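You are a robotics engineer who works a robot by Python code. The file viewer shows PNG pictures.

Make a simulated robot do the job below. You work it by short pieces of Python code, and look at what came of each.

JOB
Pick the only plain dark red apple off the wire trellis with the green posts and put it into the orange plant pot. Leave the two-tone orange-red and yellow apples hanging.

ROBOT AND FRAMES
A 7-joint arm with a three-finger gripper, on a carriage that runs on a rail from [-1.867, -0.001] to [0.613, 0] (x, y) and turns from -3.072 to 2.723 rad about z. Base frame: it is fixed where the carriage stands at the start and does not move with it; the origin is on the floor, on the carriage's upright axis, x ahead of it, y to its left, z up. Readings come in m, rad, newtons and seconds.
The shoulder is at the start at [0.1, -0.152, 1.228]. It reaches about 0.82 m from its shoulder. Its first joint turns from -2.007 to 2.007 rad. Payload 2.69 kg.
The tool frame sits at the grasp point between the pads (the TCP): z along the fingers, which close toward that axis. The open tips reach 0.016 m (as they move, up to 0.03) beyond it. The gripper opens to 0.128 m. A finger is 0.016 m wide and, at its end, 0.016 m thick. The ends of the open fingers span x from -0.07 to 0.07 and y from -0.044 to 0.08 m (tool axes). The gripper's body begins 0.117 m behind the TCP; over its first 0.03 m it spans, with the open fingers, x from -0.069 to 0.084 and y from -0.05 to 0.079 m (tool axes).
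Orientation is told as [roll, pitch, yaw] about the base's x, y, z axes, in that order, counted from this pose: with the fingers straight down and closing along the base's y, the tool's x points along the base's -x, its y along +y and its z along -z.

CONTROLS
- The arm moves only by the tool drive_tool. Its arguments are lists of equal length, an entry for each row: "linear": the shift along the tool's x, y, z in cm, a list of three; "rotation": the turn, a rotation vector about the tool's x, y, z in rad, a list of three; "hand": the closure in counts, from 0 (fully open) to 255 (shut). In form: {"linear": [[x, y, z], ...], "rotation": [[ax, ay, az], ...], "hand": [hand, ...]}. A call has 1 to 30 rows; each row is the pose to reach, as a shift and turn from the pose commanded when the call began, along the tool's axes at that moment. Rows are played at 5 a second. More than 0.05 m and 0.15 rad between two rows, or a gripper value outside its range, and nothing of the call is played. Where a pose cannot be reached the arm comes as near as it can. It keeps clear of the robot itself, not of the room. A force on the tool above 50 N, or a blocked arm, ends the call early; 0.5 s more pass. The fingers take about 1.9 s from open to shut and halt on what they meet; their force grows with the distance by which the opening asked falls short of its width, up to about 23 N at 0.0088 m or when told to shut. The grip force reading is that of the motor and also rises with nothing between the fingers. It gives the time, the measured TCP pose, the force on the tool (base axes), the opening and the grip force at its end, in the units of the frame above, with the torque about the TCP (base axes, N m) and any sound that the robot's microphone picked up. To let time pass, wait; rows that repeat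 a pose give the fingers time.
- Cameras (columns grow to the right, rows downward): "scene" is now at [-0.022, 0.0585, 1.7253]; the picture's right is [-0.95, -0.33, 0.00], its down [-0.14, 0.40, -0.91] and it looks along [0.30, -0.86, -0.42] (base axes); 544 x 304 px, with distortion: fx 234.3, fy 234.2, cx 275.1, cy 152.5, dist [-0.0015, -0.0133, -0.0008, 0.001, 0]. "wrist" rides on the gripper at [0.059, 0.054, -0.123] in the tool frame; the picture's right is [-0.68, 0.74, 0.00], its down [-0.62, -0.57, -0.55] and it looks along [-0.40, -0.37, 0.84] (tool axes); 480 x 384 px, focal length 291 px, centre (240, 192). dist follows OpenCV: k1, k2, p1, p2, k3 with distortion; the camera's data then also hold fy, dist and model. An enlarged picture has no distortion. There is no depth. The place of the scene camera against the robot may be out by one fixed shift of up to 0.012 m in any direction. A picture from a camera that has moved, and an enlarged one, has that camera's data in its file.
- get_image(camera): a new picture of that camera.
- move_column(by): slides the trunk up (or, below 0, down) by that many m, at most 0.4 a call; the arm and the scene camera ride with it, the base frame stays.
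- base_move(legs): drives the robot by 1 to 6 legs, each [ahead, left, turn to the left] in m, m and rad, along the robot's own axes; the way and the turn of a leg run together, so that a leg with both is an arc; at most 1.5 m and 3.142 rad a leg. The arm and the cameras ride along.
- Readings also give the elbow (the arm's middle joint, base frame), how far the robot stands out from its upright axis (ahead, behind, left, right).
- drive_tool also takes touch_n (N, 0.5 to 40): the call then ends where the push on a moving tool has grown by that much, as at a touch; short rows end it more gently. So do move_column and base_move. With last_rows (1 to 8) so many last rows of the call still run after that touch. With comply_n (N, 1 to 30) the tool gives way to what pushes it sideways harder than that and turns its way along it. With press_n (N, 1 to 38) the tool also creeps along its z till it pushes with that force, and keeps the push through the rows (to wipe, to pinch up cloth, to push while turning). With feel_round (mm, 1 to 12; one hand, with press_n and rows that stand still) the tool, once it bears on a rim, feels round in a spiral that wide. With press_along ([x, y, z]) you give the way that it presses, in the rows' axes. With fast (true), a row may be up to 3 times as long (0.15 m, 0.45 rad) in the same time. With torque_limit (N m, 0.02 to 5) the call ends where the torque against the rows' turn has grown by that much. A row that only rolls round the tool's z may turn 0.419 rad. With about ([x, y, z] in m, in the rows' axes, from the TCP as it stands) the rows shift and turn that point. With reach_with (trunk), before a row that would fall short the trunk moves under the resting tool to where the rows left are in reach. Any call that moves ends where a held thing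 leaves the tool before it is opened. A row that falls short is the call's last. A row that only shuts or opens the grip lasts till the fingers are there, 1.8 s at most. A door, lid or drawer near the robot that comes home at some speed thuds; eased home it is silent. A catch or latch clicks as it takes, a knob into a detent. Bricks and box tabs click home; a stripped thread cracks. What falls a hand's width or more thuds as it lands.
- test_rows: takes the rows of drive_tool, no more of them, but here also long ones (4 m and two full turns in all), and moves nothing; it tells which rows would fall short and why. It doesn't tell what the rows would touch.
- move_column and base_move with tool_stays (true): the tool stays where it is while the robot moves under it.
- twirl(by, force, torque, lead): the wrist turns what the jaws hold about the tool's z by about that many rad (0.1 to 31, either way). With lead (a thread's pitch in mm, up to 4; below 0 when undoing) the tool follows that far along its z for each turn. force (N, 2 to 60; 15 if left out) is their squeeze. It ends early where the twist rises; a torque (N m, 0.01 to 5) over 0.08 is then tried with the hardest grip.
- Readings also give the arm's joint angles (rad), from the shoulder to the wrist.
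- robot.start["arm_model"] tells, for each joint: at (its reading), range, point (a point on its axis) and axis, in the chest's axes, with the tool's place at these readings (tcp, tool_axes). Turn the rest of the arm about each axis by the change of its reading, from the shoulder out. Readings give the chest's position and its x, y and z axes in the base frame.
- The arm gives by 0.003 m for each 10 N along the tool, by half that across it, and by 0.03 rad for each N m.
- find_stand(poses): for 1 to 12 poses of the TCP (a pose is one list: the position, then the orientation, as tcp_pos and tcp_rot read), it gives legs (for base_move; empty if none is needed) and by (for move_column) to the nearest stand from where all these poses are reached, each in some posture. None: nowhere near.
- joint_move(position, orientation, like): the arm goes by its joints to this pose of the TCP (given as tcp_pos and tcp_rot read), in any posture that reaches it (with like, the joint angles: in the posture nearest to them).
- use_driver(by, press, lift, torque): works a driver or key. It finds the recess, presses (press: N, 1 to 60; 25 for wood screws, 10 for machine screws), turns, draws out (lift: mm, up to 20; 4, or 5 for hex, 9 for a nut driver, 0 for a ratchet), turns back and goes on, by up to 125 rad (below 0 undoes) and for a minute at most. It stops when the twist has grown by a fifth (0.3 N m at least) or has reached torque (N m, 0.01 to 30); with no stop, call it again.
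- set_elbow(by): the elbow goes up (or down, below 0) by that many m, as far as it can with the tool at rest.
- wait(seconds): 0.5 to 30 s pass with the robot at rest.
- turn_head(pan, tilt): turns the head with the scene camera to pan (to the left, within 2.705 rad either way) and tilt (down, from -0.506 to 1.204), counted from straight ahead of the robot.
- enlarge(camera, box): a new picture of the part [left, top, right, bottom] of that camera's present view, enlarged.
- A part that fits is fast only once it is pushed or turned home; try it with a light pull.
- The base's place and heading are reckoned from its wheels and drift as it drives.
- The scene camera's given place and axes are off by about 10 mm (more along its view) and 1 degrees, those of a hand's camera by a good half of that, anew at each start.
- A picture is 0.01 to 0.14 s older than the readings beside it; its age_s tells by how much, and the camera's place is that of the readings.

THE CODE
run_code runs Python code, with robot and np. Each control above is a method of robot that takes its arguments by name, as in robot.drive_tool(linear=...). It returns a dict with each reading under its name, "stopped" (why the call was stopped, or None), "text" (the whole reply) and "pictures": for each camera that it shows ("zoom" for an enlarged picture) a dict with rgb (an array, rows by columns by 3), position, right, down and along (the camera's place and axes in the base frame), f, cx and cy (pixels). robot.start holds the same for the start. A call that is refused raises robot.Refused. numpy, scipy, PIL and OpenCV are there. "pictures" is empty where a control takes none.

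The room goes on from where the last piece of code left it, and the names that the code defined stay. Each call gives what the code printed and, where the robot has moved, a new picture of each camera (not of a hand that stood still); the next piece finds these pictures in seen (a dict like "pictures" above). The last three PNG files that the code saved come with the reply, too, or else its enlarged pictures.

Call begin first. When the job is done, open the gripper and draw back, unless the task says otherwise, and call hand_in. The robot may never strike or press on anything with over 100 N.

Request:
begin()

```text
The code runs in /workdir/runs/start0.
time: 0.0
tcp_pos: [0.1591, -0.4203, 1.3765]
tcp_rot: [-0.001, 0.0, 0.001]
force: [0.2, -0.5, -0.3]
moment: [0.02, -0.04, 0.03]
grip_width: 0.1278
finger_force: 0.1
joint angles: [1.314, 0.04, 0.154, 0.984, -1.126, 2.674, -2.48]
elbow: [0.1169, -0.2299, 1.5261]
trunk travel left (down, up): [-0.865, 0.125]
robot x, y, heading: [0.002, -0.002, -0.002]
stands out: [0.823, 2.077, 0.236, 0.48]
chest position: [-0.0001, 0.0005, 1.247]
chest axes: [[1.0, 0.0, 0.0], [0.0, 1.0, 0.0], [0.0, 0.0, 1.0]]
head pan, tilt: [-1.239, 0.436]
at 0 s; pictures: scene, wrist
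```

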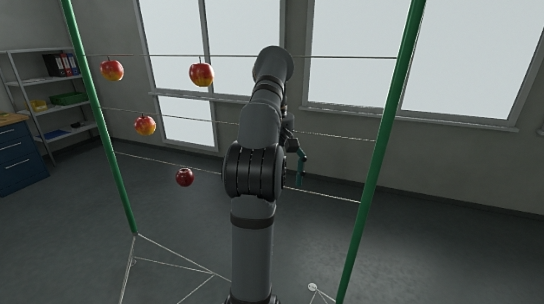

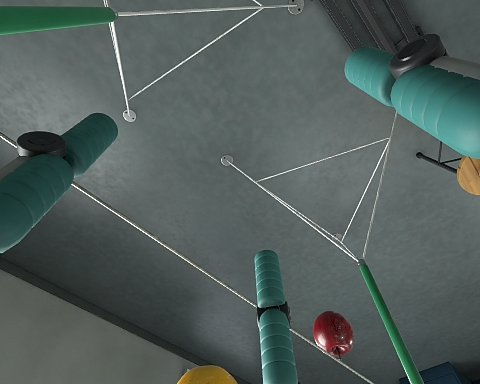

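```python
import json
s=robot.start
for k,v in s.items():
    if k=='pictures':
        for c,p in v.items():
            print(c,{kk:vv for kk,vv in p.items() if kk!='rgb'})
    else: print(k,v)
r=robot.enlarge(camera='scene',box=[70,30,270,230])
print(r['text'])
```

```text
stopped None
text time: 0.0
tcp_pos: [0.1591, -0.4203, 1.3765]
tcp_rot: [-0.001, 0.0, 0.001]
force: [0.2, -0.5, -0.3]
moment: [0.02, -0.04, 0.03]
grip_width: 0.1278
finger_force: 0.1
joint angles: [1.314, 0.04, 0.154, 0.984, -1.126, 2.674, -2.48]
elbow: [0.1169, -0.2299, 1.5261]
trunk travel left (down, up): [-0.865, 0.125]
robot x, y, heading: [0.002, -0.002, -0.002]
stands out: [0.823, 2.077, 0.236, 0.48]
chest position: [-0.0001, 0.0005, 1.247]
chest axes: [[1.0, 0.0, 0.0], [0.0, 1.0, 0.0], [0.0, 0.0, 1.0]]
head pan, tilt: [-1.239, 0.436]
time 0.0
tcp_pos [0.1591, -0.4203, 1.3765]
tcp_rot [-0.001, 0.0, 0.001]
force [0.2, -0.5, -0.3]
moment [0.02, -0.04, 0.03]
grip_width 0.1278
finger_force 0.1
joint angles [1.314, 0.04, 0.154, 0.984, -1.126, 2.674, -2.48]
elbow [0.1169, -0.2299, 1.5261]
trunk travel left (down, up) [-0.865, 0.125]
robot x, y, heading [0.002, -0.002, -0.002]
stands out [0.823, 2.077, 0.236, 0.48]
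chest position [-0.0001, 0.0005, 1.247]
chest axes [[1.0, 0.0, 0.0], [0.0, 1.0, 0.0], [0.0, 0.0, 1.0]]
head pan, tilt [-1.239, 0.436]
scene {'position': array([-0.022 ,  0.0585,  1.7253]), 'right': array([-0.9454, -0.3258,  0.    ]), 'down': array([-0.1379,  0.4001, -0.9061]), 'along': array([ 0.2952, -0.8566, -0.4231]), 'f': 234.3, 'cx': 275.1, 'cy': 152.5, 'fy': 234.2, 'dist': array([-0.0015, -0.0133, -0.0008,  0.001 ,  0.    ]), 'model': 'radial', 'age_s': 0.086}
wrist {'position': array([ 0.0991, -0.3674,  1.4993]), 'right': array([6.763e-01, 7.366e-01, 3.000e-04]), 'down': array([ 0.6149, -0.5649,  0.5503]), 'along': array([ 0.4056, -0.3719, -0.835 ]), 'f': 291.2, 'cx': 240.0, 'cy': 192.0, 'age_s': 0.105}
arm_model {'at': [1.31493, 0.04032, 0.15394, 0.98402, -1.12574, 2.67367, -2.48099], 'range': [[-1.95477, 1.95477], [-2.35619, 2.35619], [-0.31416, 2.70526], [0.03491, 2.56563], [-2.86234, 2.86234], [-2.86234, 2.86234], [-3.00197, 3.00197]], 'point': [[0.06, 0.0, -0.1], [0.0997, -0.1519, -0.02], [0.0997, -0.1519, 0.0], [0.1166, -0.2288, 0.2784], [0.1279, -0.2806, 0.3416], [0.1587, -0.4211, 0.4081], [0.1587, -0.4212, 0.3381]], 'axis': [[0.0, 0.0, -1.0], [0.0, 0.0, -1.0], [0.9769, 0.2139, 0.0], [0.9769, 0.2139, 0.0], [0.1942, -0.8868, 0.4194], [0.5314, -0.684, -0.4997], [0.0003, -0.0004, -1.0]], 'slides': [False, False, False, False, False, False, False], 'tcp': [0.1588, -0.4212, 0.1281], 'tool_axes': [[-1.0, 0.0003, -0.0003], [0.0003, 1.0, -0.0004], [0.0003, -0.0004, -1.0]]}
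1.51 times; it has an f, cx and cy of its own
at 0 s; pictures: 002_zoom.png
```

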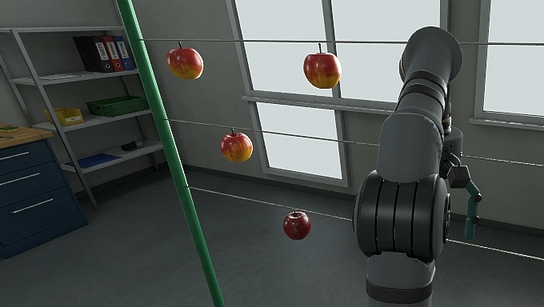

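```python
from PIL import Image
import cv2
def save(p,name):
    Image.fromarray(np.asarray(p['rgb']).astype(np.uint8)).save(name)
pics={}
pics['s0']=robot.start['pictures']['scene']; pics['w0']=robot.start['pictures']['wrist']
ims=[]
for i,(pan,tilt) in enumerate([(-0.3,0.7),(0.9,0.7),(2.2,0.7),(-2.4,0.7)]):
    r=robot.turn_head(pan=pan,tilt=tilt)
    p=r['pictures'].get('scene') or robot.get_image(camera='scene')['pictures']['scene']
    pics['h%d'%i]=p
    ims.append(np.asarray(p['rgb']))
    print(r['head pan, tilt'],p['position'],p['along'])
Image.fromarray(np.vstack([np.hstack(ims[:2]),np.hstack(ims[2:])]).astype(np.uint8)).save('look.png')
```

```text
[-0.3, 0.7] [0.0409 0.1374 1.6959] [ 0.7309 -0.2269 -0.6437]
[0.899, 0.7] [0.0058 0.2515 1.6959] [ 0.4766  0.5988 -0.6437]
[2.201, 0.7] [-0.1223  0.2542  1.6959] [-0.4507  0.6186 -0.6436]
[-2.398, 0.7] [-0.1379  0.0973  1.6959] [-0.5637 -0.5178 -0.6435]
at 9 s; pictures: scene, wrist, look.png
```

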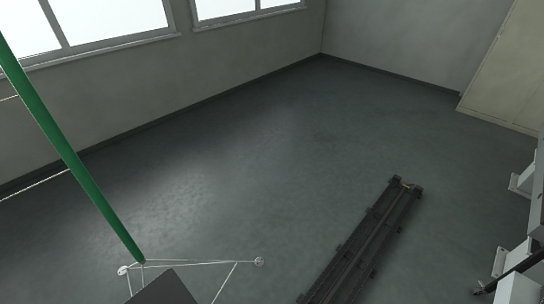

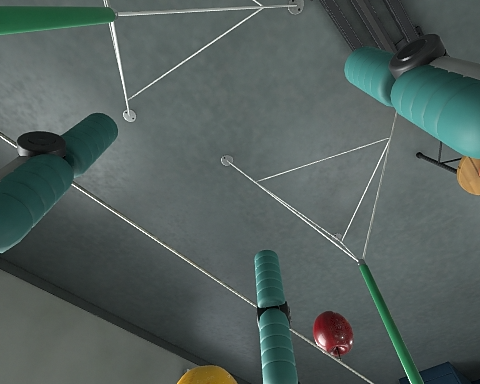

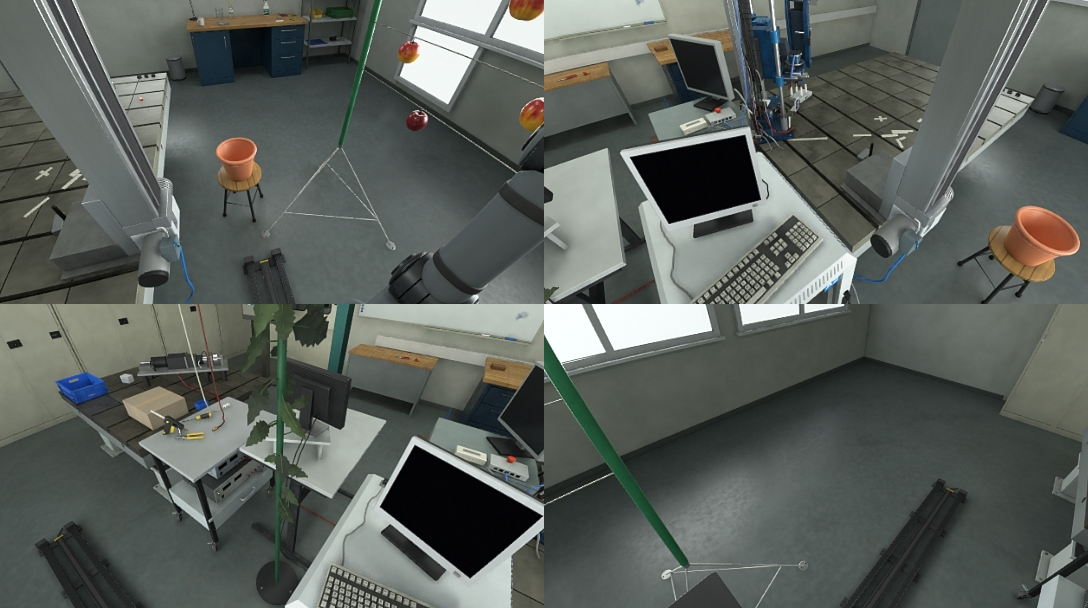

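```python
from scipy.spatial.transform import Rotation as Rot
def ray(p,u,v):
    fx=p['f']; fy=p.get('fy',fx)
    x=(u-p['cx'])/fx; y=(v-p['cy'])/fy
    if p.get('dist') is not None and np.any(p['dist']):
        K=np.array([[fx,0,p['cx']],[0,fy,p['cy']],[0,0,1]])
        x,y=cv2.undistortPoints(np.array([[[u,v]]],float),K,np.array(p['dist'],float))[0,0]
    d=x*np.array(p['right'])+y*np.array(p['down'])+np.array(p['along'])
    return np.array(p['position']),d/np.linalg.norm(d)
def tri(obs):
    A=np.zeros((3,3));b=np.zeros(3)
    rs=[ray(*o) for o in obs]
    for o,d in rs:
        M=np.eye(3)-np.outer(d,d);A+=M;b+=M@o
    X=np.linalg.solve(A,b)
    return X,[round(float(np.linalg.norm(np.cross(X-o,d))),4) for o,d in rs]
def proj(p,X):
    d=np.array(X)-p['position']
    z=d@p['along']
    return np.array([p['cx']+p['f']*(d@p['right'])/z,p['cy']+p.get('fy',p['f'])*(d@p['down'])/z])
def onz(p,u,v,z):
    o,d=ray(p,u,v); return o+d*(z-o[2])/d[2]
np.set_printoptions(precision=4,suppress=True)
print('apple',tri([(pics['s0'],184.5,177.5),(pics['w0'],333,333),(pics['h0'],417,120)]))
print('pot rim',tri([(pics['h0'],236,149),(pics['h1'],1046-544,229)]))
print('postA bottom',tri([(pics['s0'],135,234),(pics['w0'],361,262),(pics['h0'],341,148)]))
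print('postB bottom',tri([(pics['w0'],115,15),(pics['h3'],141,261)]))
print('appleTT1',tri([(pics['s0'],145,125),(pics['h0'],408,52)]))
print('appleTT2',tri([(pics['s0'],201.5,74),(pics['h0'],535,114)]))
print('appleTT3',tri([(pics['s0'],112,70),(pics['h0'],526,5)]))
r=robot.turn_head(pan=-0.3,tilt=0.7)
z=robot.enlarge(camera='scene',box=[190,120,290,230]); pics['zp0']=z['pictures']['zoom']
z=robot.enlarge(camera='scene',box=[372,85,462,145]); pics['za0']=z['pictures']['zoom']
z=robot.enlarge(camera='wrist',box=[290,294,380,384]); pics['zw0']=z['pictures']['zoom']
```

```text
apple (array([ 0.59  , -0.5886,  1.2197]), [0.0132, 0.0214, 0.0095])
pot rim (array([1.5195, 0.006 , 0.4926]), [0.0151, 0.0151])
postA bottom (array([ 0.982 , -0.5814,  0.7888]), [0.0201, 0.0256, 0.0072])
postB bottom (array([-0.0812, -0.5997,  0.7387]), [0.0139, 0.0139])
appleTT1 (array([ 0.8446, -0.6891,  1.3939]), [0.0038, 0.0038])
appleTT2 (array([ 0.0629, -0.0059,  1.6814]), [0.0452, 0.0452])
appleTT3 (array([ 0.1679, -0.0858,  1.6895]), [0.0165, 0.0165])
at 12 s; pictures: scene, wrist, 013_zoom.png, 014_zoom.png, 015_zoom.png
```

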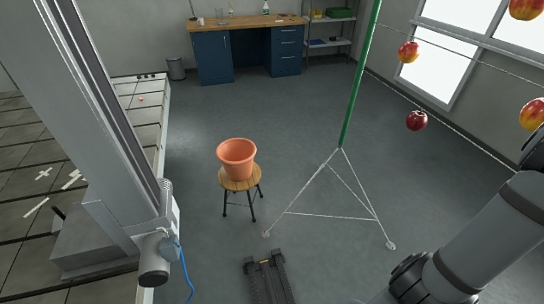

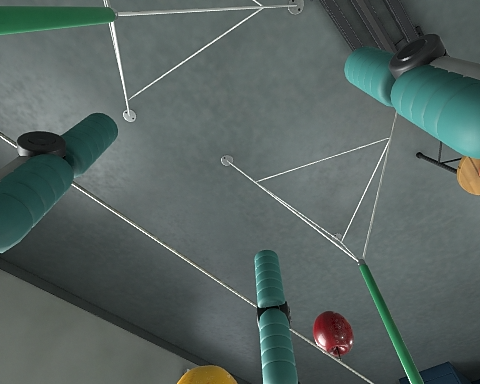

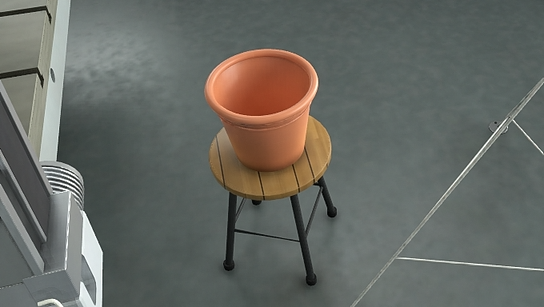

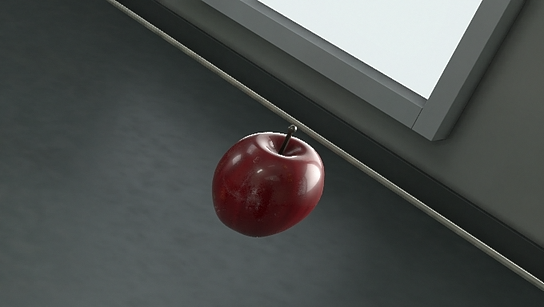

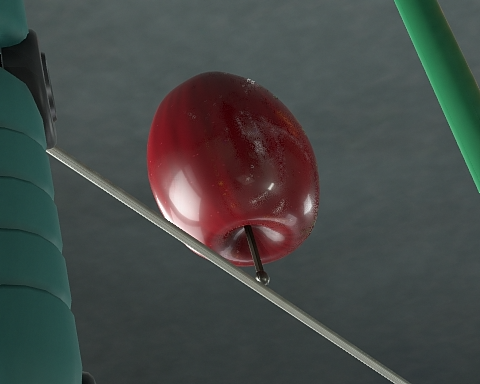

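```python
R0=np.diag([-1.,1,-1])
def rpy2R(r): return Rot.from_euler('xyz',r).as_matrix()@R0
def R2rpy(R): return Rot.from_matrix(R@R0.T).as_euler('xyz')
state={'r':r,'hand':0}
def upd(r):
    if 'tcp_pos' in r: state['r']=r
    return r
def cur():
    r=state['r']; return np.array(r['tcp_pos']),rpy2R(r['tcp_rot'])
def rows_to(P,R,step=0.03,astep=0.1,hand=None,nmin=1):
    p0,Rc=cur()
    if R is None: R=Rc
    dl=Rc.T@(np.array(P)-p0); rv=Rot.from_matrix(Rc.T@R).as_rotvec()
    n=max(nmin,int(np.ceil(np.linalg.norm(dl)/step)),int(np.ceil(np.linalg.norm(rv)/astep)))
    h=state['hand'] if hand is None else hand
    return dict(linear=[list(map(float,dl*100*(i+1)/n)) for i in range(n)],rotation=[list(map(float,rv*(i+1)/n)) for i in range(n)],hand=[int(h)]*n)
def brief(r):
    print({k:r.get(k) for k in ['stopped','time','tcp_pos','tcp_rot','force','moment','grip_width','finger_force','joint angles','elbow','robot x, y, heading','chest position']})
    ex=[k for k in r if k not in robot.start and k!='pictures']
    for k in ex: print('  ',k,r[k])
def goto(P,R=None,step=0.03,astep=0.1,hand=None,**kw):
    rows=rows_to(P,R,step,astep,hand)
    r=upd(robot.drive_tool(**rows,**kw))
    if hand is not None: state['hand']=hand
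    brief(r); return r
AM=robot.start['arm_model']
def fk(q,chest=None,axes=None):
    rr=state['r']
    chest=np.array(rr['chest position'] if chest is None else chest); A=np.array(rr['chest axes'] if axes is None else axes).T
    T=np.eye(4); pts=[]
    for i in range(7):
        p=np.array(AM['point'][i]); a=np.array(AM['axis'][i]); a=a/np.linalg.norm(a)
        pts.append(T[:3,:3]@p+T[:3,3])
        Ri=Rot.from_rotvec(a*(q[i]-AM['at'][i])).as_matrix()
        Ti=np.eye(4);Ti[:3,:3]=Ri;Ti[:3,3]=p-Ri@p
        T=T@Ti
    pts.append(T[:3,:3]@np.array(AM['tcp'])+T[:3,3])
    Rt=A@T[:3,:3]@np.array(AM['tool_axes']).T
    return np.array([chest+A@p for p in pts]),Rt
print(fk(r['joint angles']))
print('4th',tri([(pics['w0'],207,395),(pics['h0'],535,114)]))
RH=rpy2R([-np.pi/2,0,0]); print(RH)
print(robot.test_rows(**rows_to([0.5,-0.36,1.22],RH))['text'])
print(robot.find_stand(poses=[[0.59,-0.40,1.22,-1.571,0,0],[0.59,-0.6,1.22,-1.571,0,0],[0.59,-0.58,1.2,-2.2,0,0]])['text'])
```

```text
(array([[ 0.0599,  0.0005,  1.147 ],
       [ 0.0997, -0.1514,  1.227 ],
       [ 0.0997, -0.1514,  1.247 ],
       [ 0.1167, -0.2283,  1.5254],
       [ 0.1281, -0.28  ,  1.5886],
       [ 0.1591, -0.4205,  1.6551],
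       [ 0.1591, -0.4206,  1.5851],
       [ 0.1592, -0.4206,  1.3751]]), array([[-1.    ,  0.0003,  0.0003],
       [ 0.0003,  1.    , -0.0002],
       [-0.0003, -0.0002, -1.    ]]))
4th (array([ 0.3146, -0.6084,  1.3905]), [0.018, 0.018])
[[-1.  0.  0.]
 [ 0.  0. -1.]
 [ 0. -1. -0.]]
every row is in reach
legs: [[0.1501, 0.0, 0.0]]
by: 0.0
at 12 s; pictures: scene, wrist
```

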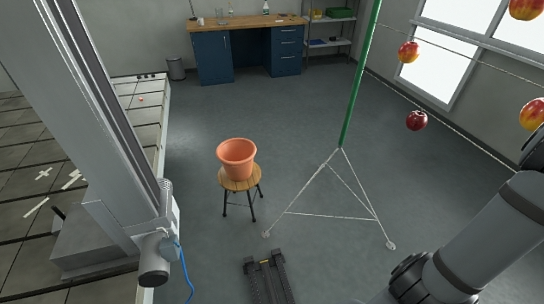

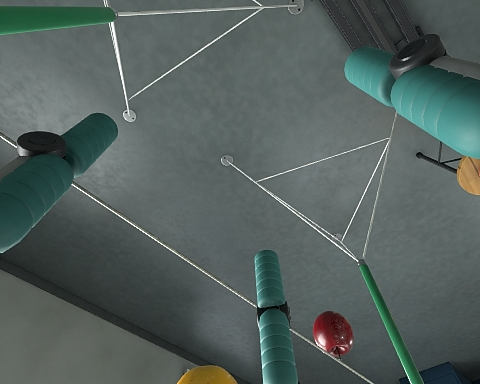

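```python
r=goto([0.28,-0.35,1.33],rpy2R([-0.4,0,0]))
pics['w1']=r['pictures'].get('wrist'); print(r['pictures'].keys())
r=goto([0.5,-0.36,1.22],RH)
r=upd(robot.turn_head(pan=-0.85,tilt=0.5))
```

```text
{'stopped': None, 'time': 13.3, 'tcp_pos': [0.2819, -0.3497, 1.3308], 'tcp_rot': [-0.405, -0.001, -0.001], 'force': [0.3, 0.0, 1.1], 'moment': [0.0, 0.02, -0.01], 'grip_width': 0.1278, 'finger_force': 0.0, 'joint angles': [0.642, 0.351, -0.311, 1.791, -0.689, 1.578, -1.44], 'elbow': [0.1556, -0.0473, 1.5287], 'robot x, y, heading': [0.0021, -0.002, -0.002], 'chest position': [0.0008, -0.0001, 1.2476]}
   joints allow a turn about the tool's z of [4.712, -1.571]
dict_keys([])
{'stopped': None, 'time': 16.4, 'tcp_pos': [0.4974, -0.3598, 1.218], 'tcp_rot': [-1.562, 0.0, 0.0], 'force': [0.1, 0.7, 0.2], 'moment': [0.0, 0.0, 0.03], 'grip_width': 0.1278, 'finger_force': 0.0, 'joint angles': [-0.176, 0.539, 0.728, 2.192, -2.485, 1.792, 0.803], 'elbow': [0.4171, -0.0511, 1.4401], 'robot x, y, heading': [0.0019, -0.002, -0.002], 'chest position': [-0.0003, 0.0002, 1.2483]}
   joints allow a turn about the tool's z of [2.269, -3.665]
at 18 s; pictures: scene, wrist
```

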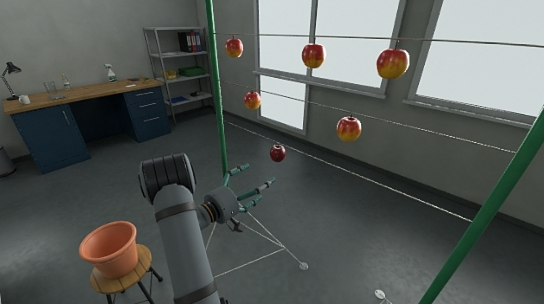

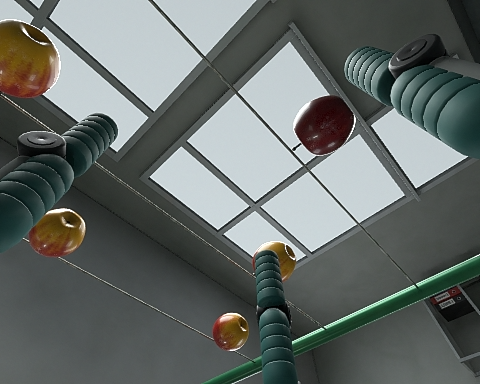

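```python
pics['w2']=seen['wrist']; pics['s2']=seen['scene']
A0,e=tri([(pics['w0'],333,333),(pics['w2'],324,125)]);print(A0,e)
def zoom_at(cam,X,half=50,p=None):
    p=robot.get_image(camera=cam)['pictures'][cam]
    u,v=proj(p,X); H,W=np.asarray(p['rgb']).shape[:2]
    hw=half*W/H
    l=int(np.clip(u-hw,0,W-2*hw)); t=int(np.clip(v-half,0,H-2*half))
    z=robot.enlarge(camera=cam,box=[l,t,int(l+2*hw),int(t+2*half)])['pictures']['zoom']
    return p,z
_,pics['z2']=zoom_at('wrist',A0,55)
r=goto([0.64,-0.38,1.22],RH)
pics['w3'],pics['z3']=zoom_at('wrist',A0,55)
r=goto([0.59,-0.42,1.15],RH)
pics['w4'],pics['z4']=zoom_at('wrist',A0,60)
```

```text
[ 0.6135 -0.5994  1.1764] [0.0043, 0.0043]
{'stopped': None, 'time': 19.3, 'tcp_pos': [0.6389, -0.3805, 1.2206], 'tcp_rot': [-1.574, 0.003, -0.007], 'force': [-0.1, -0.8, 0.9], 'moment': [-0.01, -0.05, 0.01], 'grip_width': 0.1278, 'finger_force': 0.0, 'joint angles': [-0.082, 0.344, 1.002, 1.428, -2.281, 1.688, 0.36], 'elbow': [0.4669, -0.0582, 1.3721], 'robot x, y, heading': [0.002, -0.002, -0.002], 'chest position': [0.0009, -0.0004, 1.2479]}
   joints allow a turn about the tool's z of [2.618, -3.316]
{'stopped': None, 'time': 20.6, 'tcp_pos': [0.5917, -0.4203, 1.15], 'tcp_rot': [-1.573, -0.006, 0.001], 'force': [0.0, -0.4, 0.4], 'moment': [0.02, 0.01, -0.02], 'grip_width': 0.1278, 'finger_force': 0.0, 'joint angles': [-0.035, 0.407, 1.103, 1.604, -2.431, 1.702, 0.651], 'elbow': [0.4698, -0.0956, 1.3437], 'robot x, y, heading': [0.002, -0.002, -0.002], 'chest position': [0.0007, -0.0, 1.2479]}
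   joints allow a turn about the tool's z of [2.269, -3.665]
at 21 s; pictures: scene, wrist, 025_zoom.png, 028_zoom.png, 031_zoom.png
```

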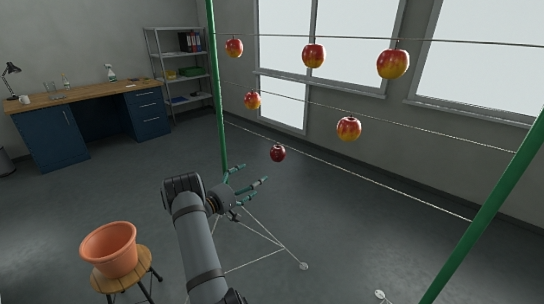

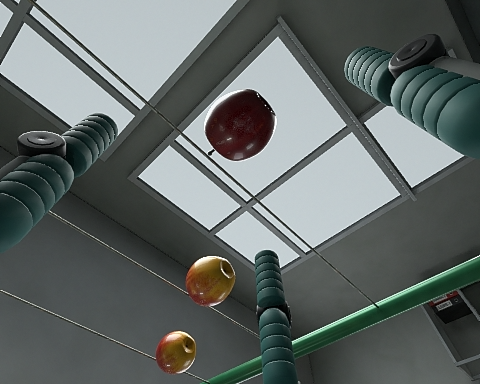

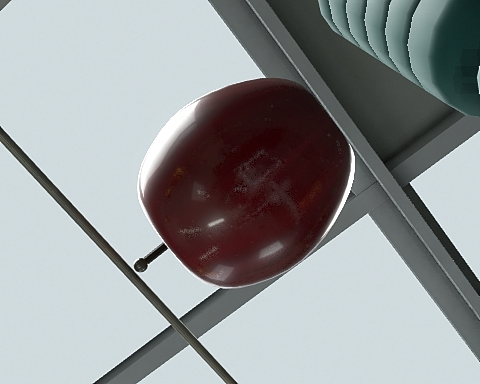

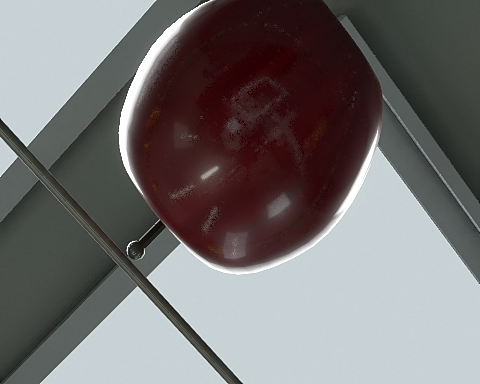

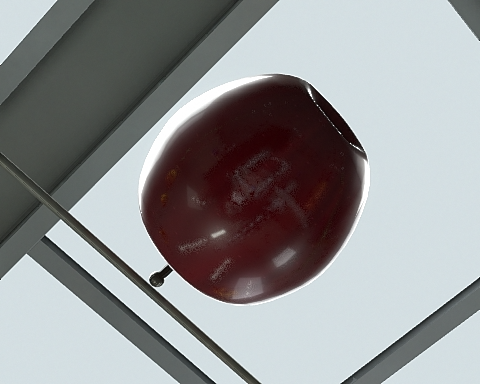

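```python
K,e=tri([(pics['z2'],141,265),(pics['z3'],135,250),(pics['z4'],156,280),(pics['zw0'],262,278)]);print('knob',K,e)
K,e=tri([(pics['z2'],141,265),(pics['z3'],135,250),(pics['z4'],156,280)]);print('knob',K,e)
out={'z2':[(138,190),(150,150),(185,108),(230,84),(270,78),(305,90),(350,142),(355,170),(340,215),(300,262),(260,283),(225,288),(195,274),(160,236)],
 'z3':[(119,135),(128,90),(160,30),(200,0),(335,10),(380,85),(382,120),(362,190),(320,243),(280,266),(240,274),(205,263),(160,220),(132,180)],
 'z4':[(138,195),(148,155),(180,110),(230,82),(275,74),(305,82),(366,152),(370,180),(356,230),(320,277),(280,298),(245,305),(210,297),(172,267),(148,235)],
 'zw0':[(147,160),(158,110),(185,82),(215,71),(255,81),(295,115),(316,160),(319,200),(305,238),(275,262),(240,266),(200,257),(165,218)]}
from scipy.optimize import least_squares
def res(x,keys):
    rr=[]
    for k in keys:
        for u,v in out[k]:
            o,d=ray(pics[k],u,v); rr.append(np.linalg.norm(np.cross(x[:3]-o,d))-x[3])
    return rr
for keys in (['z2','z3','z4'],list(out)):
    s=least_squares(res,[*A0,0.035],args=(keys,));print(s.x,np.std(s.fun))
# wire
planes=[]
for k,a,b in [('z2',(0,131),(232,383)),('z3',(0,126),(236,383)),('z4',(0,161),(254,383)),('zw0',(50,150),(400,381))]:
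    o,d1=ray(pics[k],*a);_,d2=ray(pics[k],*b);n=np.cross(d1,d2);n/=np.linalg.norm(n);planes.append((n,n@o))
for x in (0.55,0.61,0.67):
    Am=np.array([n[1:] for n,c in planes]);b=np.array([c-n[0]*x for n,c in planes]);print(x,np.linalg.lstsq(Am,b,rcond=None)[0])
print('TT1',tri([(pics['w2'],273,261),(pics['w4'],210,280),(pics['s2'],252,100)]))
print('pot',tri([(pics['h0'],236,149),(pics['h1'],1046-544,229),(pics['s2'],108,240)]))
```

```text
knob [ 0.617  -0.6023  1.2241] [0.0042, 0.0008, 0.0019, 0.0044]
knob [ 0.6189 -0.6127  1.2256] [0.0019, 0.0009, 0.0014]
[ 0.6188 -0.6129  1.1755  0.0392] 0.001544006725969231
[ 0.6169 -0.6025  1.1752  0.0383] 0.0025392156173742976
0.55 [-0.6045  1.2297]
0.61 [-0.6041  1.2287]
0.67 [-0.6036  1.2276]
TT1 (array([ 0.8003, -0.6456,  1.4124]), [0.0059, 0.0056, 0.0023])
pot (array([1.4924, 0.0103, 0.5175]), [0.0129, 0.0174, 0.005])
at 21 s; pictures: none, as the robot has not moved
```

```python
r=upd(robot.base_move(legs=[[0.2,0,0]],tool_stays=True));brief(r)
A=np.array([0.617,-0.605,1.175])
cal=[]
def snap(X,half=80):
    p,z=zoom_at('wrist',X,half)
    P,R=cur()
    cal.append(dict(p=p,z=z,P=P,R=R)); return z
r=goto([0.617,-0.48,1.172],RH); snap(A+[0,0,0.008],85)
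for a in (-1.2,-2.4):
    r=goto([0.617,-0.48,1.172],RH@Rot.from_rotvec([0,0,a]).as_matrix(),astep=0.14); snap(A+[0,0,0.008],85)
```

```text
{'stopped': None, 'time': 25.3, 'tcp_pos': [0.591, -0.4212, 1.1501], 'tcp_rot': [-1.571, -0.005, 0.011], 'force': [0.2, 0.9, 0.3], 'moment': [-0.03, 0.0, 0.0], 'grip_width': 0.1278, 'finger_force': 0.1, 'joint angles': [0.213, 0.34, 0.974, 2.536, -2.88, 2.203, 1.114], 'elbow': [0.6302, -0.1679, 1.3811], 'robot x, y, heading': [0.1999, -0.0031, 0.003], 'chest position': [0.1995, -0.001, 1.2484]}
{'stopped': None, 'time': 26.3, 'tcp_pos': [0.6157, -0.4805, 1.1708], 'tcp_rot': [-1.573, -0.003, -0.004], 'force': [-0.7, 0.2, 0.8], 'moment': [0.03, -0.02, 0.01], 'grip_width': 0.1278, 'finger_force': 0.1, 'joint angles': [0.311, 0.318, 0.867, 2.351, -2.845, 1.977, 0.986], 'elbow': [0.6029, -0.1884, 1.4059], 'robot x, y, heading': [0.2, -0.0031, 0.003], 'chest position': [0.1996, -0.0012, 1.2484]}
   joints allow a turn about the tool's z of [1.92, -4.014]
{'stopped': None, 'time': 28.4, 'tcp_pos': [0.6186, -0.4794, 1.1725], 'tcp_rot': [-1.563, 1.206, 0.01], 'force': [-0.2, 0.0, 1.0], 'moment': [0.0, 0.02, 0.02], 'grip_width': 0.1278, 'finger_force': 0.0, 'joint angles': [0.367, 0.227, 0.859, 2.365, -2.81, 1.972, -0.215], 'elbow': [0.6066, -0.1888, 1.4078], 'robot x, y, heading': [0.2, -0.0031, 0.003], 'chest position': [0.1999, -0.001, 1.2484]}
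   joints allow a turn about the tool's z of [3.142, -2.793]
{'stopped': None, 'time': 30.6, 'tcp_pos': [0.6177, -0.4794, 1.1714], 'tcp_rot': [1.569, 0.736, 3.137], 'force': [0.3, 0.2, -0.3], 'moment': [0.04, -0.03, -0.03], 'grip_width': 0.1278, 'finger_force': 0.0, 'joint angles': [0.422, 0.141, 0.86, 2.372, -2.779, 1.979, -1.407], 'elbow': [0.604, -0.1898, 1.4083], 'robot x, y, heading': [0.2, -0.0031, 0.003], 'chest position': [0.1998, -0.0009, 1.2484]}
   joints allow a turn about the tool's z of [4.363, -1.571]
at 31 s; pictures: scene, wrist, 036_zoom.png, 039_zoom.png, 042_zoom.png
```

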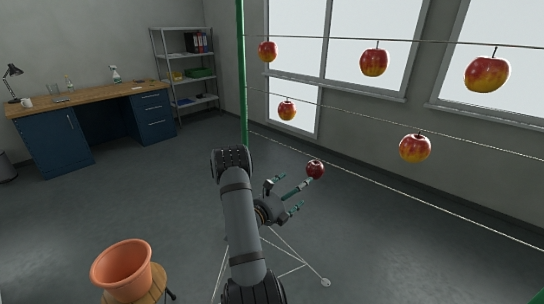

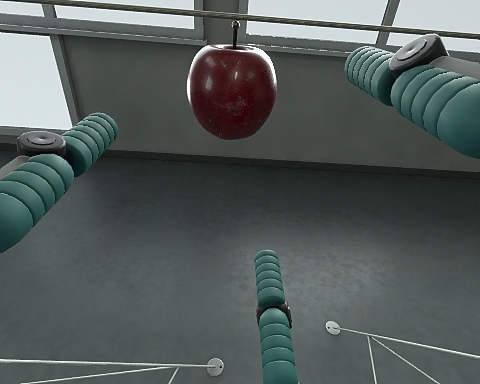

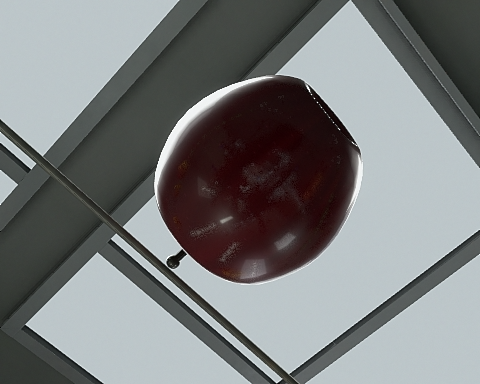

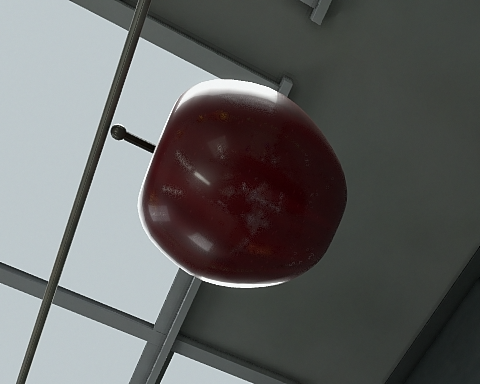

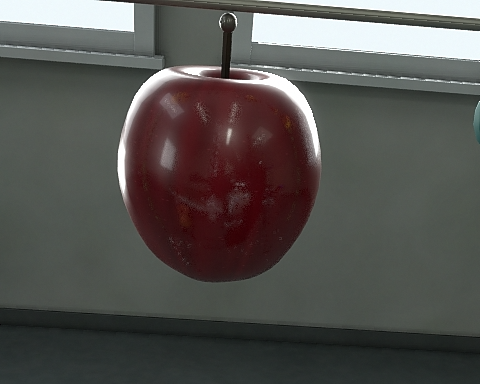

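```python
pics['c0'],pics['c1'],pics['c2']=[c['z'] for c in cal]
knob={'z2':(141,265),'z3':(135,250),'z4':(156,280),'zw0':(262,278),'c0':(173,262),'c1':(118,132),'c2':(228,21)}
out['c0']=[(154,180),(162,145),(190,105),(235,81),(275,75),(303,80),(358,145),(363,175),(350,215),(315,258),(280,278),(245,284),(210,273),(183,250),(163,218)]
out['c1']=[(138,205),(145,175),(160,140),(180,97),(215,80),(250,81),(290,98),(325,138),(345,178),(346,215),(325,256),(295,279),(250,288),(200,281),(165,255),(145,230)]
out['c2']=[(118,160),(123,120),(142,85),(170,67),(220,66),(270,72),(298,87),(315,120),(321,165),(312,210),(288,252),(258,276),(220,282),(185,275),(152,250),(128,208)]
def corr(p,c):
    q=dict(p); M=np.array([p['right'],p['down'],p['along']]).T
    q['position']=np.array(p['position'])+M@c[:3]
    M2=M@Rot.from_rotvec(c[3:6]).as_matrix()
    q['right'],q['down'],q['along']=M2.T
    return q
def res2(x):
    c=x[:6];Kn=x[6:9];C=x[9:12];rad=x[12];rr=[]
    for k in knob:
        q=corr(pics[k],c); o,d=ray(q,*knob[k]); rr+=list(np.cross(Kn-o,d)/0.001)
        for u,v in out[k]:
            o,d=ray(q,u,v); rr.append((np.linalg.norm(np.cross(C-o,d))-rad)/0.004)
    rr+=list(c[:3]/0.005)+list(c[3:]/0.008)
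    return rr
s=least_squares(res2,[0]*6+[0.617,-0.605,1.224,*A,0.038]);print(s.x,s.cost,len(s.fun))
print(np.sqrt(np.diag(np.linalg.inv(s.jac.T@s.jac))))
CW=s.x[:6];K=s.x[6:9];A=s.x[9:12]
for k in knob:
    q=corr(pics[k],CW);o,d=ray(q,*knob[k]);print(k,np.linalg.norm(np.cross(K-o,d)))
planes=[]
for k,a,b in [('z2',(0,131),(232,383)),('z3',(0,126),(236,383)),('z4',(0,161),(254,383)),('zw0',(50,150),(400,381)),('c0',(0,125),(292,383)),('c1',(144,0),(21,383)),('c2',(240,6),(479,23))]:
    q=corr(pics[k],CW)
    o,d1=ray(q,*a);_,d2=ray(q,*b);n=np.cross(d1,d2);n/=np.linalg.norm(n);planes.append((n,n@o))
for x in (0.55,0.61,0.67):
    Am=np.array([n[1:] for n,c in planes]);b=np.array([c-n[0]*x for n,c in planes]);print(x,np.linalg.lstsq(Am,b,rcond=None)[0])
q=corr(pics['c2'],CW)
for uv in [(118,160),(321,165),(220,282),(220,72)]:
    o,d=ray(q,*uv);print(uv,o+d*(A[1]-o[1])/d[1])
```

```text
[-0.0005  0.0041  0.003  -0.0075 -0.002   0.012   0.6245 -0.6108  1.2308
  0.6245 -0.6106  1.1807  0.0391] 11.329281031923427 130
[0.0017 0.002  0.0018 0.0044 0.0053 0.004  0.0006 0.0018 0.0007 0.0008
 0.0023 0.0007 0.0005]
z2 0.001059410980423665
z3 3.374648944249533e-05
z4 0.0003364706093730795
zw0 0.0002963806385198141
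c0 0.0008287905162768117
c1 0.0011285982805073487
c2 0.0011501324207877966
0.55 [-0.6111  1.2365]
0.61 [-0.6107  1.2361]
0.67 [-0.6103  1.2358]
(118, 160) [ 0.6632 -0.6106  1.1833]
(321, 165) [ 0.5871 -0.6106  1.1873]
(220, 282) [ 0.622  -0.6106  1.1372]
(220, 72) [ 0.627  -0.6106  1.2159]
at 31 s; pictures: none, as the robot has not moved
```

```python
r=goto([0.6245,-0.49,1.181],RH,astep=0.14)
r=goto([0.6245,-0.50,1.181],RH,hand=30)
r=goto([0.6245,-0.555,1.181],RH,step=0.012,touch_n=4)
z=robot.enlarge(camera='scene',box=[265,130,365,210])
```

```text
{'stopped': None, 'time': 34.8, 'tcp_pos': [0.6235, -0.4892, 1.1807], 'tcp_rot': [-1.573, -0.009, 0.006], 'force': [0.1, -0.2, 0.3], 'moment': [-0.02, 0.02, -0.01], 'grip_width': 0.1278, 'finger_force': 0.1, 'joint angles': [0.419, 0.169, 0.833, 2.339, -2.793, 1.939, 0.976], 'elbow': [0.5988, -0.1932, 1.4139], 'robot x, y, heading': [0.2, -0.0031, 0.003], 'chest position': [0.1999, -0.001, 1.2484]}
   joints allow a turn about the tool's z of [1.92, -3.84]
{'stopped': None, 'time': 35.5, 'tcp_pos': [0.6255, -0.5001, 1.183], 'tcp_rot': [-1.576, 0.002, -0.004], 'force': [0.3, 0.3, -0.1], 'moment': [0.0, 0.01, 0.01], 'grip_width': 0.1125, 'finger_force': 0.1, 'joint angles': [0.433, 0.173, 0.833, 2.3, -2.784, 1.908, 0.948], 'elbow': [0.5987, -0.199, 1.414], 'robot x, y, heading': [0.2, -0.0031, 0.003], 'chest position': [0.1998, 0.0007, 1.2478]}
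   joints allow a turn about the tool's z of [1.92, -3.84]
{'stopped': None, 'time': 38.1, 'tcp_pos': [0.6237, -0.556, 1.181], 'tcp_rot': [-1.568, -0.006, 0.003], 'force': [0.5, 0.0, 0.5], 'moment': [-0.01, 0.01, 0.03], 'grip_width': 0.1125, 'finger_force': 0.1, 'joint angles': [0.529, 0.185, 0.859, 2.169, -2.847, 1.805, 0.925], 'elbow': [0.5768, -0.2349, 1.409], 'robot x, y, heading': [0.2, -0.0031, 0.003], 'chest position': [0.1985, 0.0004, 1.2477]}
   joints allow a turn about the tool's z of [2.094, -3.84]
at 38 s; pictures: scene, wrist, 047_zoom.png
```

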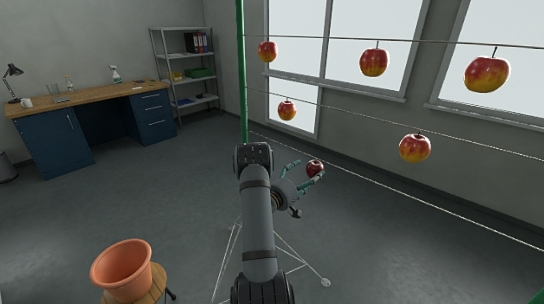

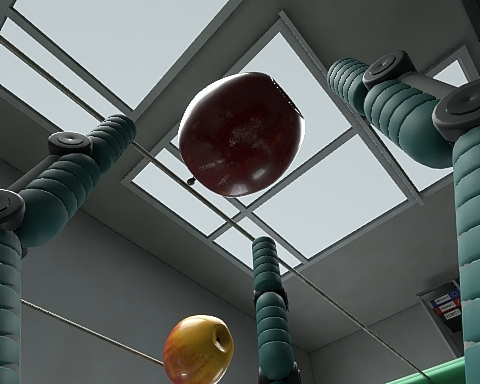

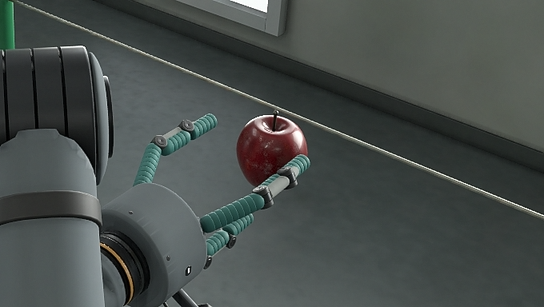

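```python
print(proj(corr(seen['wrist'],CW),K),proj(corr(seen['wrist'],CW),A))
def rows_abs(poses,hand=None):
    p0,Rc=cur(); h=state['hand'] if hand is None else hand
    hs=h if isinstance(h,(list,tuple)) else [h]*len(poses)
    return dict(linear=[list(map(float,100*Rc.T@(np.array(P)-p0))) for P,R in poses],rotation=[list(map(float,Rot.from_matrix(Rc.T@R).as_rotvec())) for P,R in poses],hand=[int(x) for x in hs])
G=np.array([0.6245,-0.614,1.1815])
def about(P,R,c,rv):
    Q=Rot.from_rotvec(rv).as_matrix(); return c+Q@(P-c),Q@R
poses=[(G,RH)]+[about(G,RH,K,[t,0,0]) for t in np.arange(0.1,1.21,0.1)]
print(robot.test_rows(**rows_abs(poses))['text'])
poses=[(G,RH)]+[about(G,RH,K,[t,0,0]) for t in np.arange(0.1,0.81,0.1)]
P,R=poses[-1]; poses+=[(P+np.array([0,0.7,-0.7])*d,R) for d in (0.03,0.06,0.1)]
print(robot.test_rows(**rows_abs(poses))['text'])
```

```text
[190.6587 182.9336] [241.2841 138.1711]
every row is in reach
every row is in reach
at 38 s; pictures: scene, wrist
```

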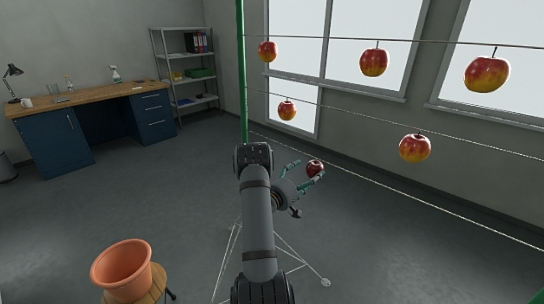

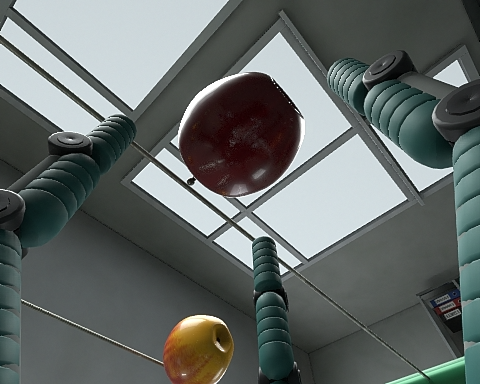

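```python
r=goto(G,RH,step=0.01,touch_n=3)
z=robot.enlarge(camera='scene',box=[275,135,355,200])
```

```text
{'stopped': None, 'time': 40.8, 'tcp_pos': [0.6241, -0.6144, 1.182], 'tcp_rot': [-1.568, 0.004, 0.0], 'force': [0.4, -0.8, -0.6], 'moment': [0.0, 0.02, -0.02], 'grip_width': 0.1125, 'finger_force': 0.1, 'joint angles': [0.609, 0.194, 0.904, 1.981, -2.855, 1.658, 0.885], 'elbow': [0.5597, -0.2676, 1.3981], 'robot x, y, heading': [0.2, -0.0031, 0.003], 'chest position': [0.1985, 0.0003, 1.2477]}
   joints allow a turn about the tool's z of [2.094, -3.84]
at 41 s; pictures: scene, wrist, 053_zoom.png
```

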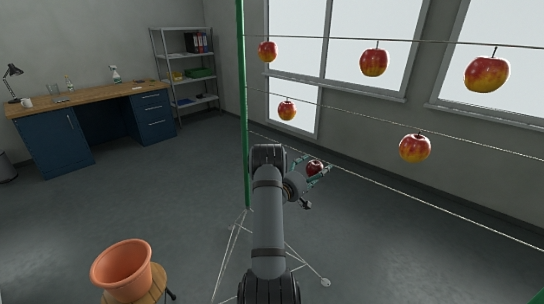

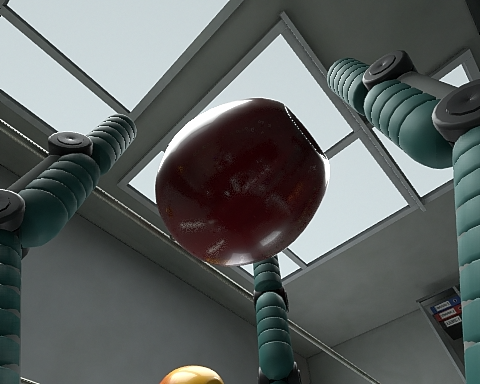

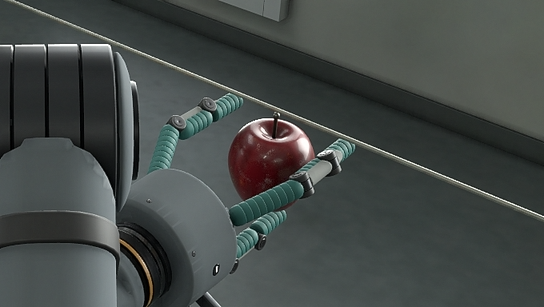

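```python
def grip(h,n=3):
    r=upd(robot.drive_tool(linear=[[0,0,0]]*n,rotation=[[0,0,0]]*n,hand=[int(h)]*n)); state['hand']=h
    print(h,r['stopped'],r['grip_width'],r['finger_force'],r['force'],r['moment'],r['tcp_pos']); return r
for h in (60,82,90,98,105,112):
    r=grip(h)
    if r['finger_force']>6 or np.linalg.norm(r['force'])>5: break
z=robot.enlarge(camera='scene',box=[275,135,355,200])
```

```text
60 None 0.0981 0.0 [-0.9, 0.1, 1.3] [0.0, 0.0, 0.01] [0.6241, -0.614, 1.1823]
82 None 0.0867 0.0 [-0.3, 0.3, 0.0] [-0.02, 0.0, -0.02] [0.6241, -0.614, 1.1823]
90 None 0.0828 0.1 [-0.1, 0.2, 0.1] [0.0, -0.05, 0.02] [0.6241, -0.614, 1.1823]
98 None 0.0788 0.0 [-0.1, 1.0, -0.6] [-0.01, 0.02, 0.0] [0.6241, -0.614, 1.1823]
105 None 0.0766 3.9 [0.1, -0.3, -0.1] [0.02, 0.01, -0.03] [0.624, -0.6139, 1.1823]
112 None 0.0761 11.8 [0.0, 0.3, 0.6] [0.0, -0.04, 0.01] [0.624, -0.6139, 1.1824]
at 51 s; pictures: scene, wrist, 061_zoom.png
```

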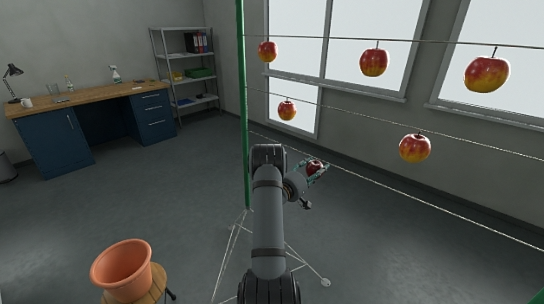

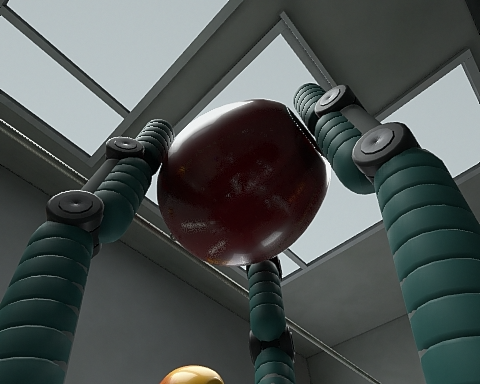

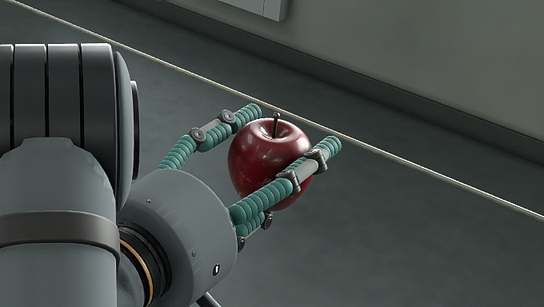

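```python
P0,Rg=cur()
def tilt(t0,t1,n):
    poses=[about(P0,Rg,K,[t,0,0]) for t in np.linspace(t0,t1,n+1)[1:]]
    poses+=[poses[-1]]*3
    r=upd(robot.drive_tool(**rows_abs(poses),touch_n=8)); brief(r); return r
r=tilt(0,0.25,5)
if not r['stopped']: r=tilt(0.25,0.5,5)
z=robot.enlarge(camera='scene',box=[275,135,355,200])
```

```text
{'stopped': None, 'time': 53.2, 'tcp_pos': [0.6238, -0.6007, 1.1804], 'tcp_rot': [-1.321, 0.005, 0.004], 'force': [0.1, -0.6, -0.4], 'moment': [0.02, -0.02, -0.01], 'grip_width': 0.0761, 'finger_force': 11.1, 'joint angles': [0.604, 0.197, 0.684, 2.03, -2.571, 1.211, 0.888], 'elbow': [0.5339, -0.2362, 1.4485], 'robot x, y, heading': [0.2, -0.0031, 0.003], 'chest position': [0.1985, 0.0006, 1.2477]}
   mean force [-0.19, 0.26, -0.17]
   joints allow a turn about the tool's z of [2.094, -3.84]
{'stopped': None, 'time': 55.0, 'tcp_pos': [0.6252, -0.5922, 1.1869], 'tcp_rot': [-1.066, 0.009, -0.001], 'force': [-0.8, -0.8, -1.1], 'moment': [0.06, -0.01, 0.0], 'grip_width': 0.0761, 'finger_force': 11.2, 'joint angles': [0.597, 0.234, 0.525, 1.918, -2.068, 0.78, 0.579], 'elbow': [0.5084, -0.2162, 1.4742], 'robot x, y, heading': [0.2, -0.0031, 0.003], 'chest position': [0.1986, 0.0002, 1.2477]}
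   mean force [-0.07, -0.99, -1.1]
   joints allow a turn about the tool's z of [2.443, -3.491]
at 55 s; pictures: scene, wrist, 065_zoom.png
```

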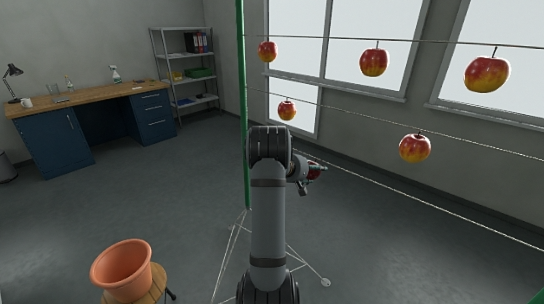

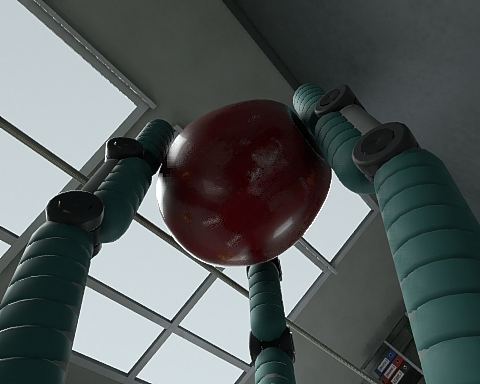

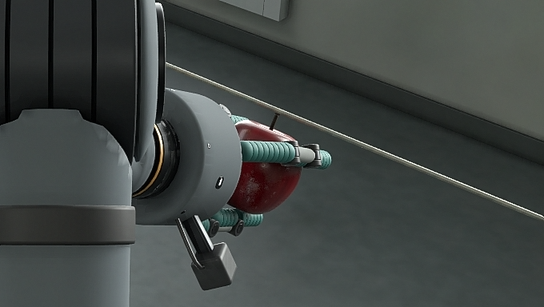

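```python
r=tilt(0.5,0.7,4)
if not r['stopped']: r=tilt(0.7,0.9,4)
z=robot.enlarge(camera='scene',box=[275,135,355,200])
```

```text
{'stopped': None, 'time': 56.6, 'tcp_pos': [0.6235, -0.5805, 1.1917], 'tcp_rot': [-0.863, -0.007, 0.007], 'force': [-0.6, 0.1, -6.0], 'moment': [0.15, -0.02, -0.01], 'grip_width': 0.0761, 'finger_force': 11.4, 'joint angles': [0.639, 0.225, 0.452, 1.791, -1.44, 0.618, 0.014], 'elbow': [0.4872, -0.2119, 1.4922], 'robot x, y, heading': [0.2, -0.0031, 0.003], 'chest position': [0.1987, 0.0001, 1.2476]}
   mean force [-0.3, 0.22, -3.91]
   joints allow a turn about the tool's z of [4.363, -2.967]
{'stopped': None, 'time': 58.2, 'tcp_pos': [0.6238, -0.5756, 1.1986], 'tcp_rot': [-0.67, 0.001, 0.006], 'force': [0.3, -1.0, -3.0], 'moment': [0.11, -0.01, 0.01], 'grip_width': 0.0761, 'finger_force': 11.1, 'joint angles': [0.764, 0.099, 0.468, 1.555, -0.892, 0.81, -0.641], 'elbow': [0.4761, -0.2268, 1.4874], 'robot x, y, heading': [0.2, -0.0031, 0.003], 'chest position': [0.1987, 0.0, 1.2477]}
   mean force [0.06, -0.58, -2.68]
   joints allow a turn about the tool's z of [4.363, -2.443]
at 58 s; pictures: scene, wrist, 069_zoom.png
```

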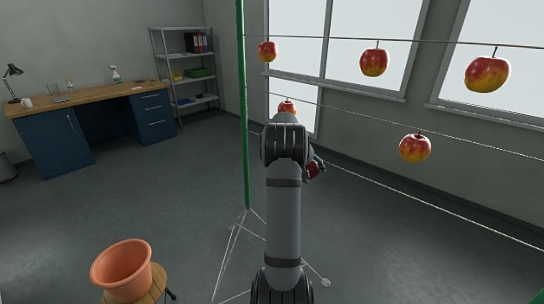

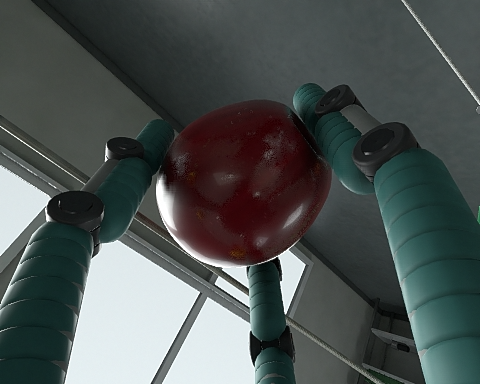

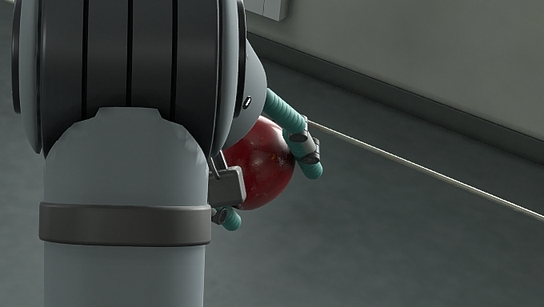

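```python
n=8
r=upd(robot.drive_tool(linear=[[0,0.15*(i+1),0] for i in range(n)]+[[0,0.15*n,0]]*3,rotation=[[0,0,0]]*(n+3),hand=[state['hand']]*(n+3),touch_n=10));brief(r)
print(r['text'])
```

```text
{'stopped': None, 'time': 60.6, 'tcp_pos': [0.6243, -0.565, 1.1911], 'tcp_rot': [-0.673, 0.001, 0.002], 'force': [-0.1, 0.4, -1.3], 'moment': [-0.02, 0.02, -0.03], 'grip_width': 0.0761, 'finger_force': 11.2, 'joint angles': [0.744, 0.112, 0.45, 1.616, -0.927, 0.773, -0.571], 'elbow': [0.4775, -0.2236, 1.4907], 'robot x, y, heading': [0.2, -0.0031, 0.003], 'chest position': [0.1986, 0.0005, 1.2477]}
   mean force [0.08, 0.44, -0.31]
   joints allow a turn about the tool's z of [4.363, -2.443]
time: 60.6
tcp_pos: [0.6243, -0.565, 1.1911]
tcp_rot: [-0.673, 0.001, 0.002]
force: [-0.1, 0.4, -1.3]
mean force: [0.08, 0.44, -0.31]
moment: [-0.02, 0.02, -0.03]
grip_width: 0.0761
finger_force: 11.2
joint angles: [0.744, 0.112, 0.45, 1.616, -0.927, 0.773, -0.571]
elbow: [0.4775, -0.2236, 1.4907]
joints allow a turn about the tool's z of: [4.363, -2.443]
trunk travel left (down, up): [-0.864, 0.126]
robot x, y, heading: [0.2, -0.0031, 0.003]
stands out: [0.624, 2.276, 0.242, 0.611]
chest position: [0.1986, 0.0005, 1.2477]
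chest axes: [[1.0, 0.0015, 0.0], [-0.0015, 1.0, 0.0001], [0.0, -0.0001, 1.0]]
head pan, tilt: [-0.85, 0.499]
at 61 s; pictures: scene, wrist
```

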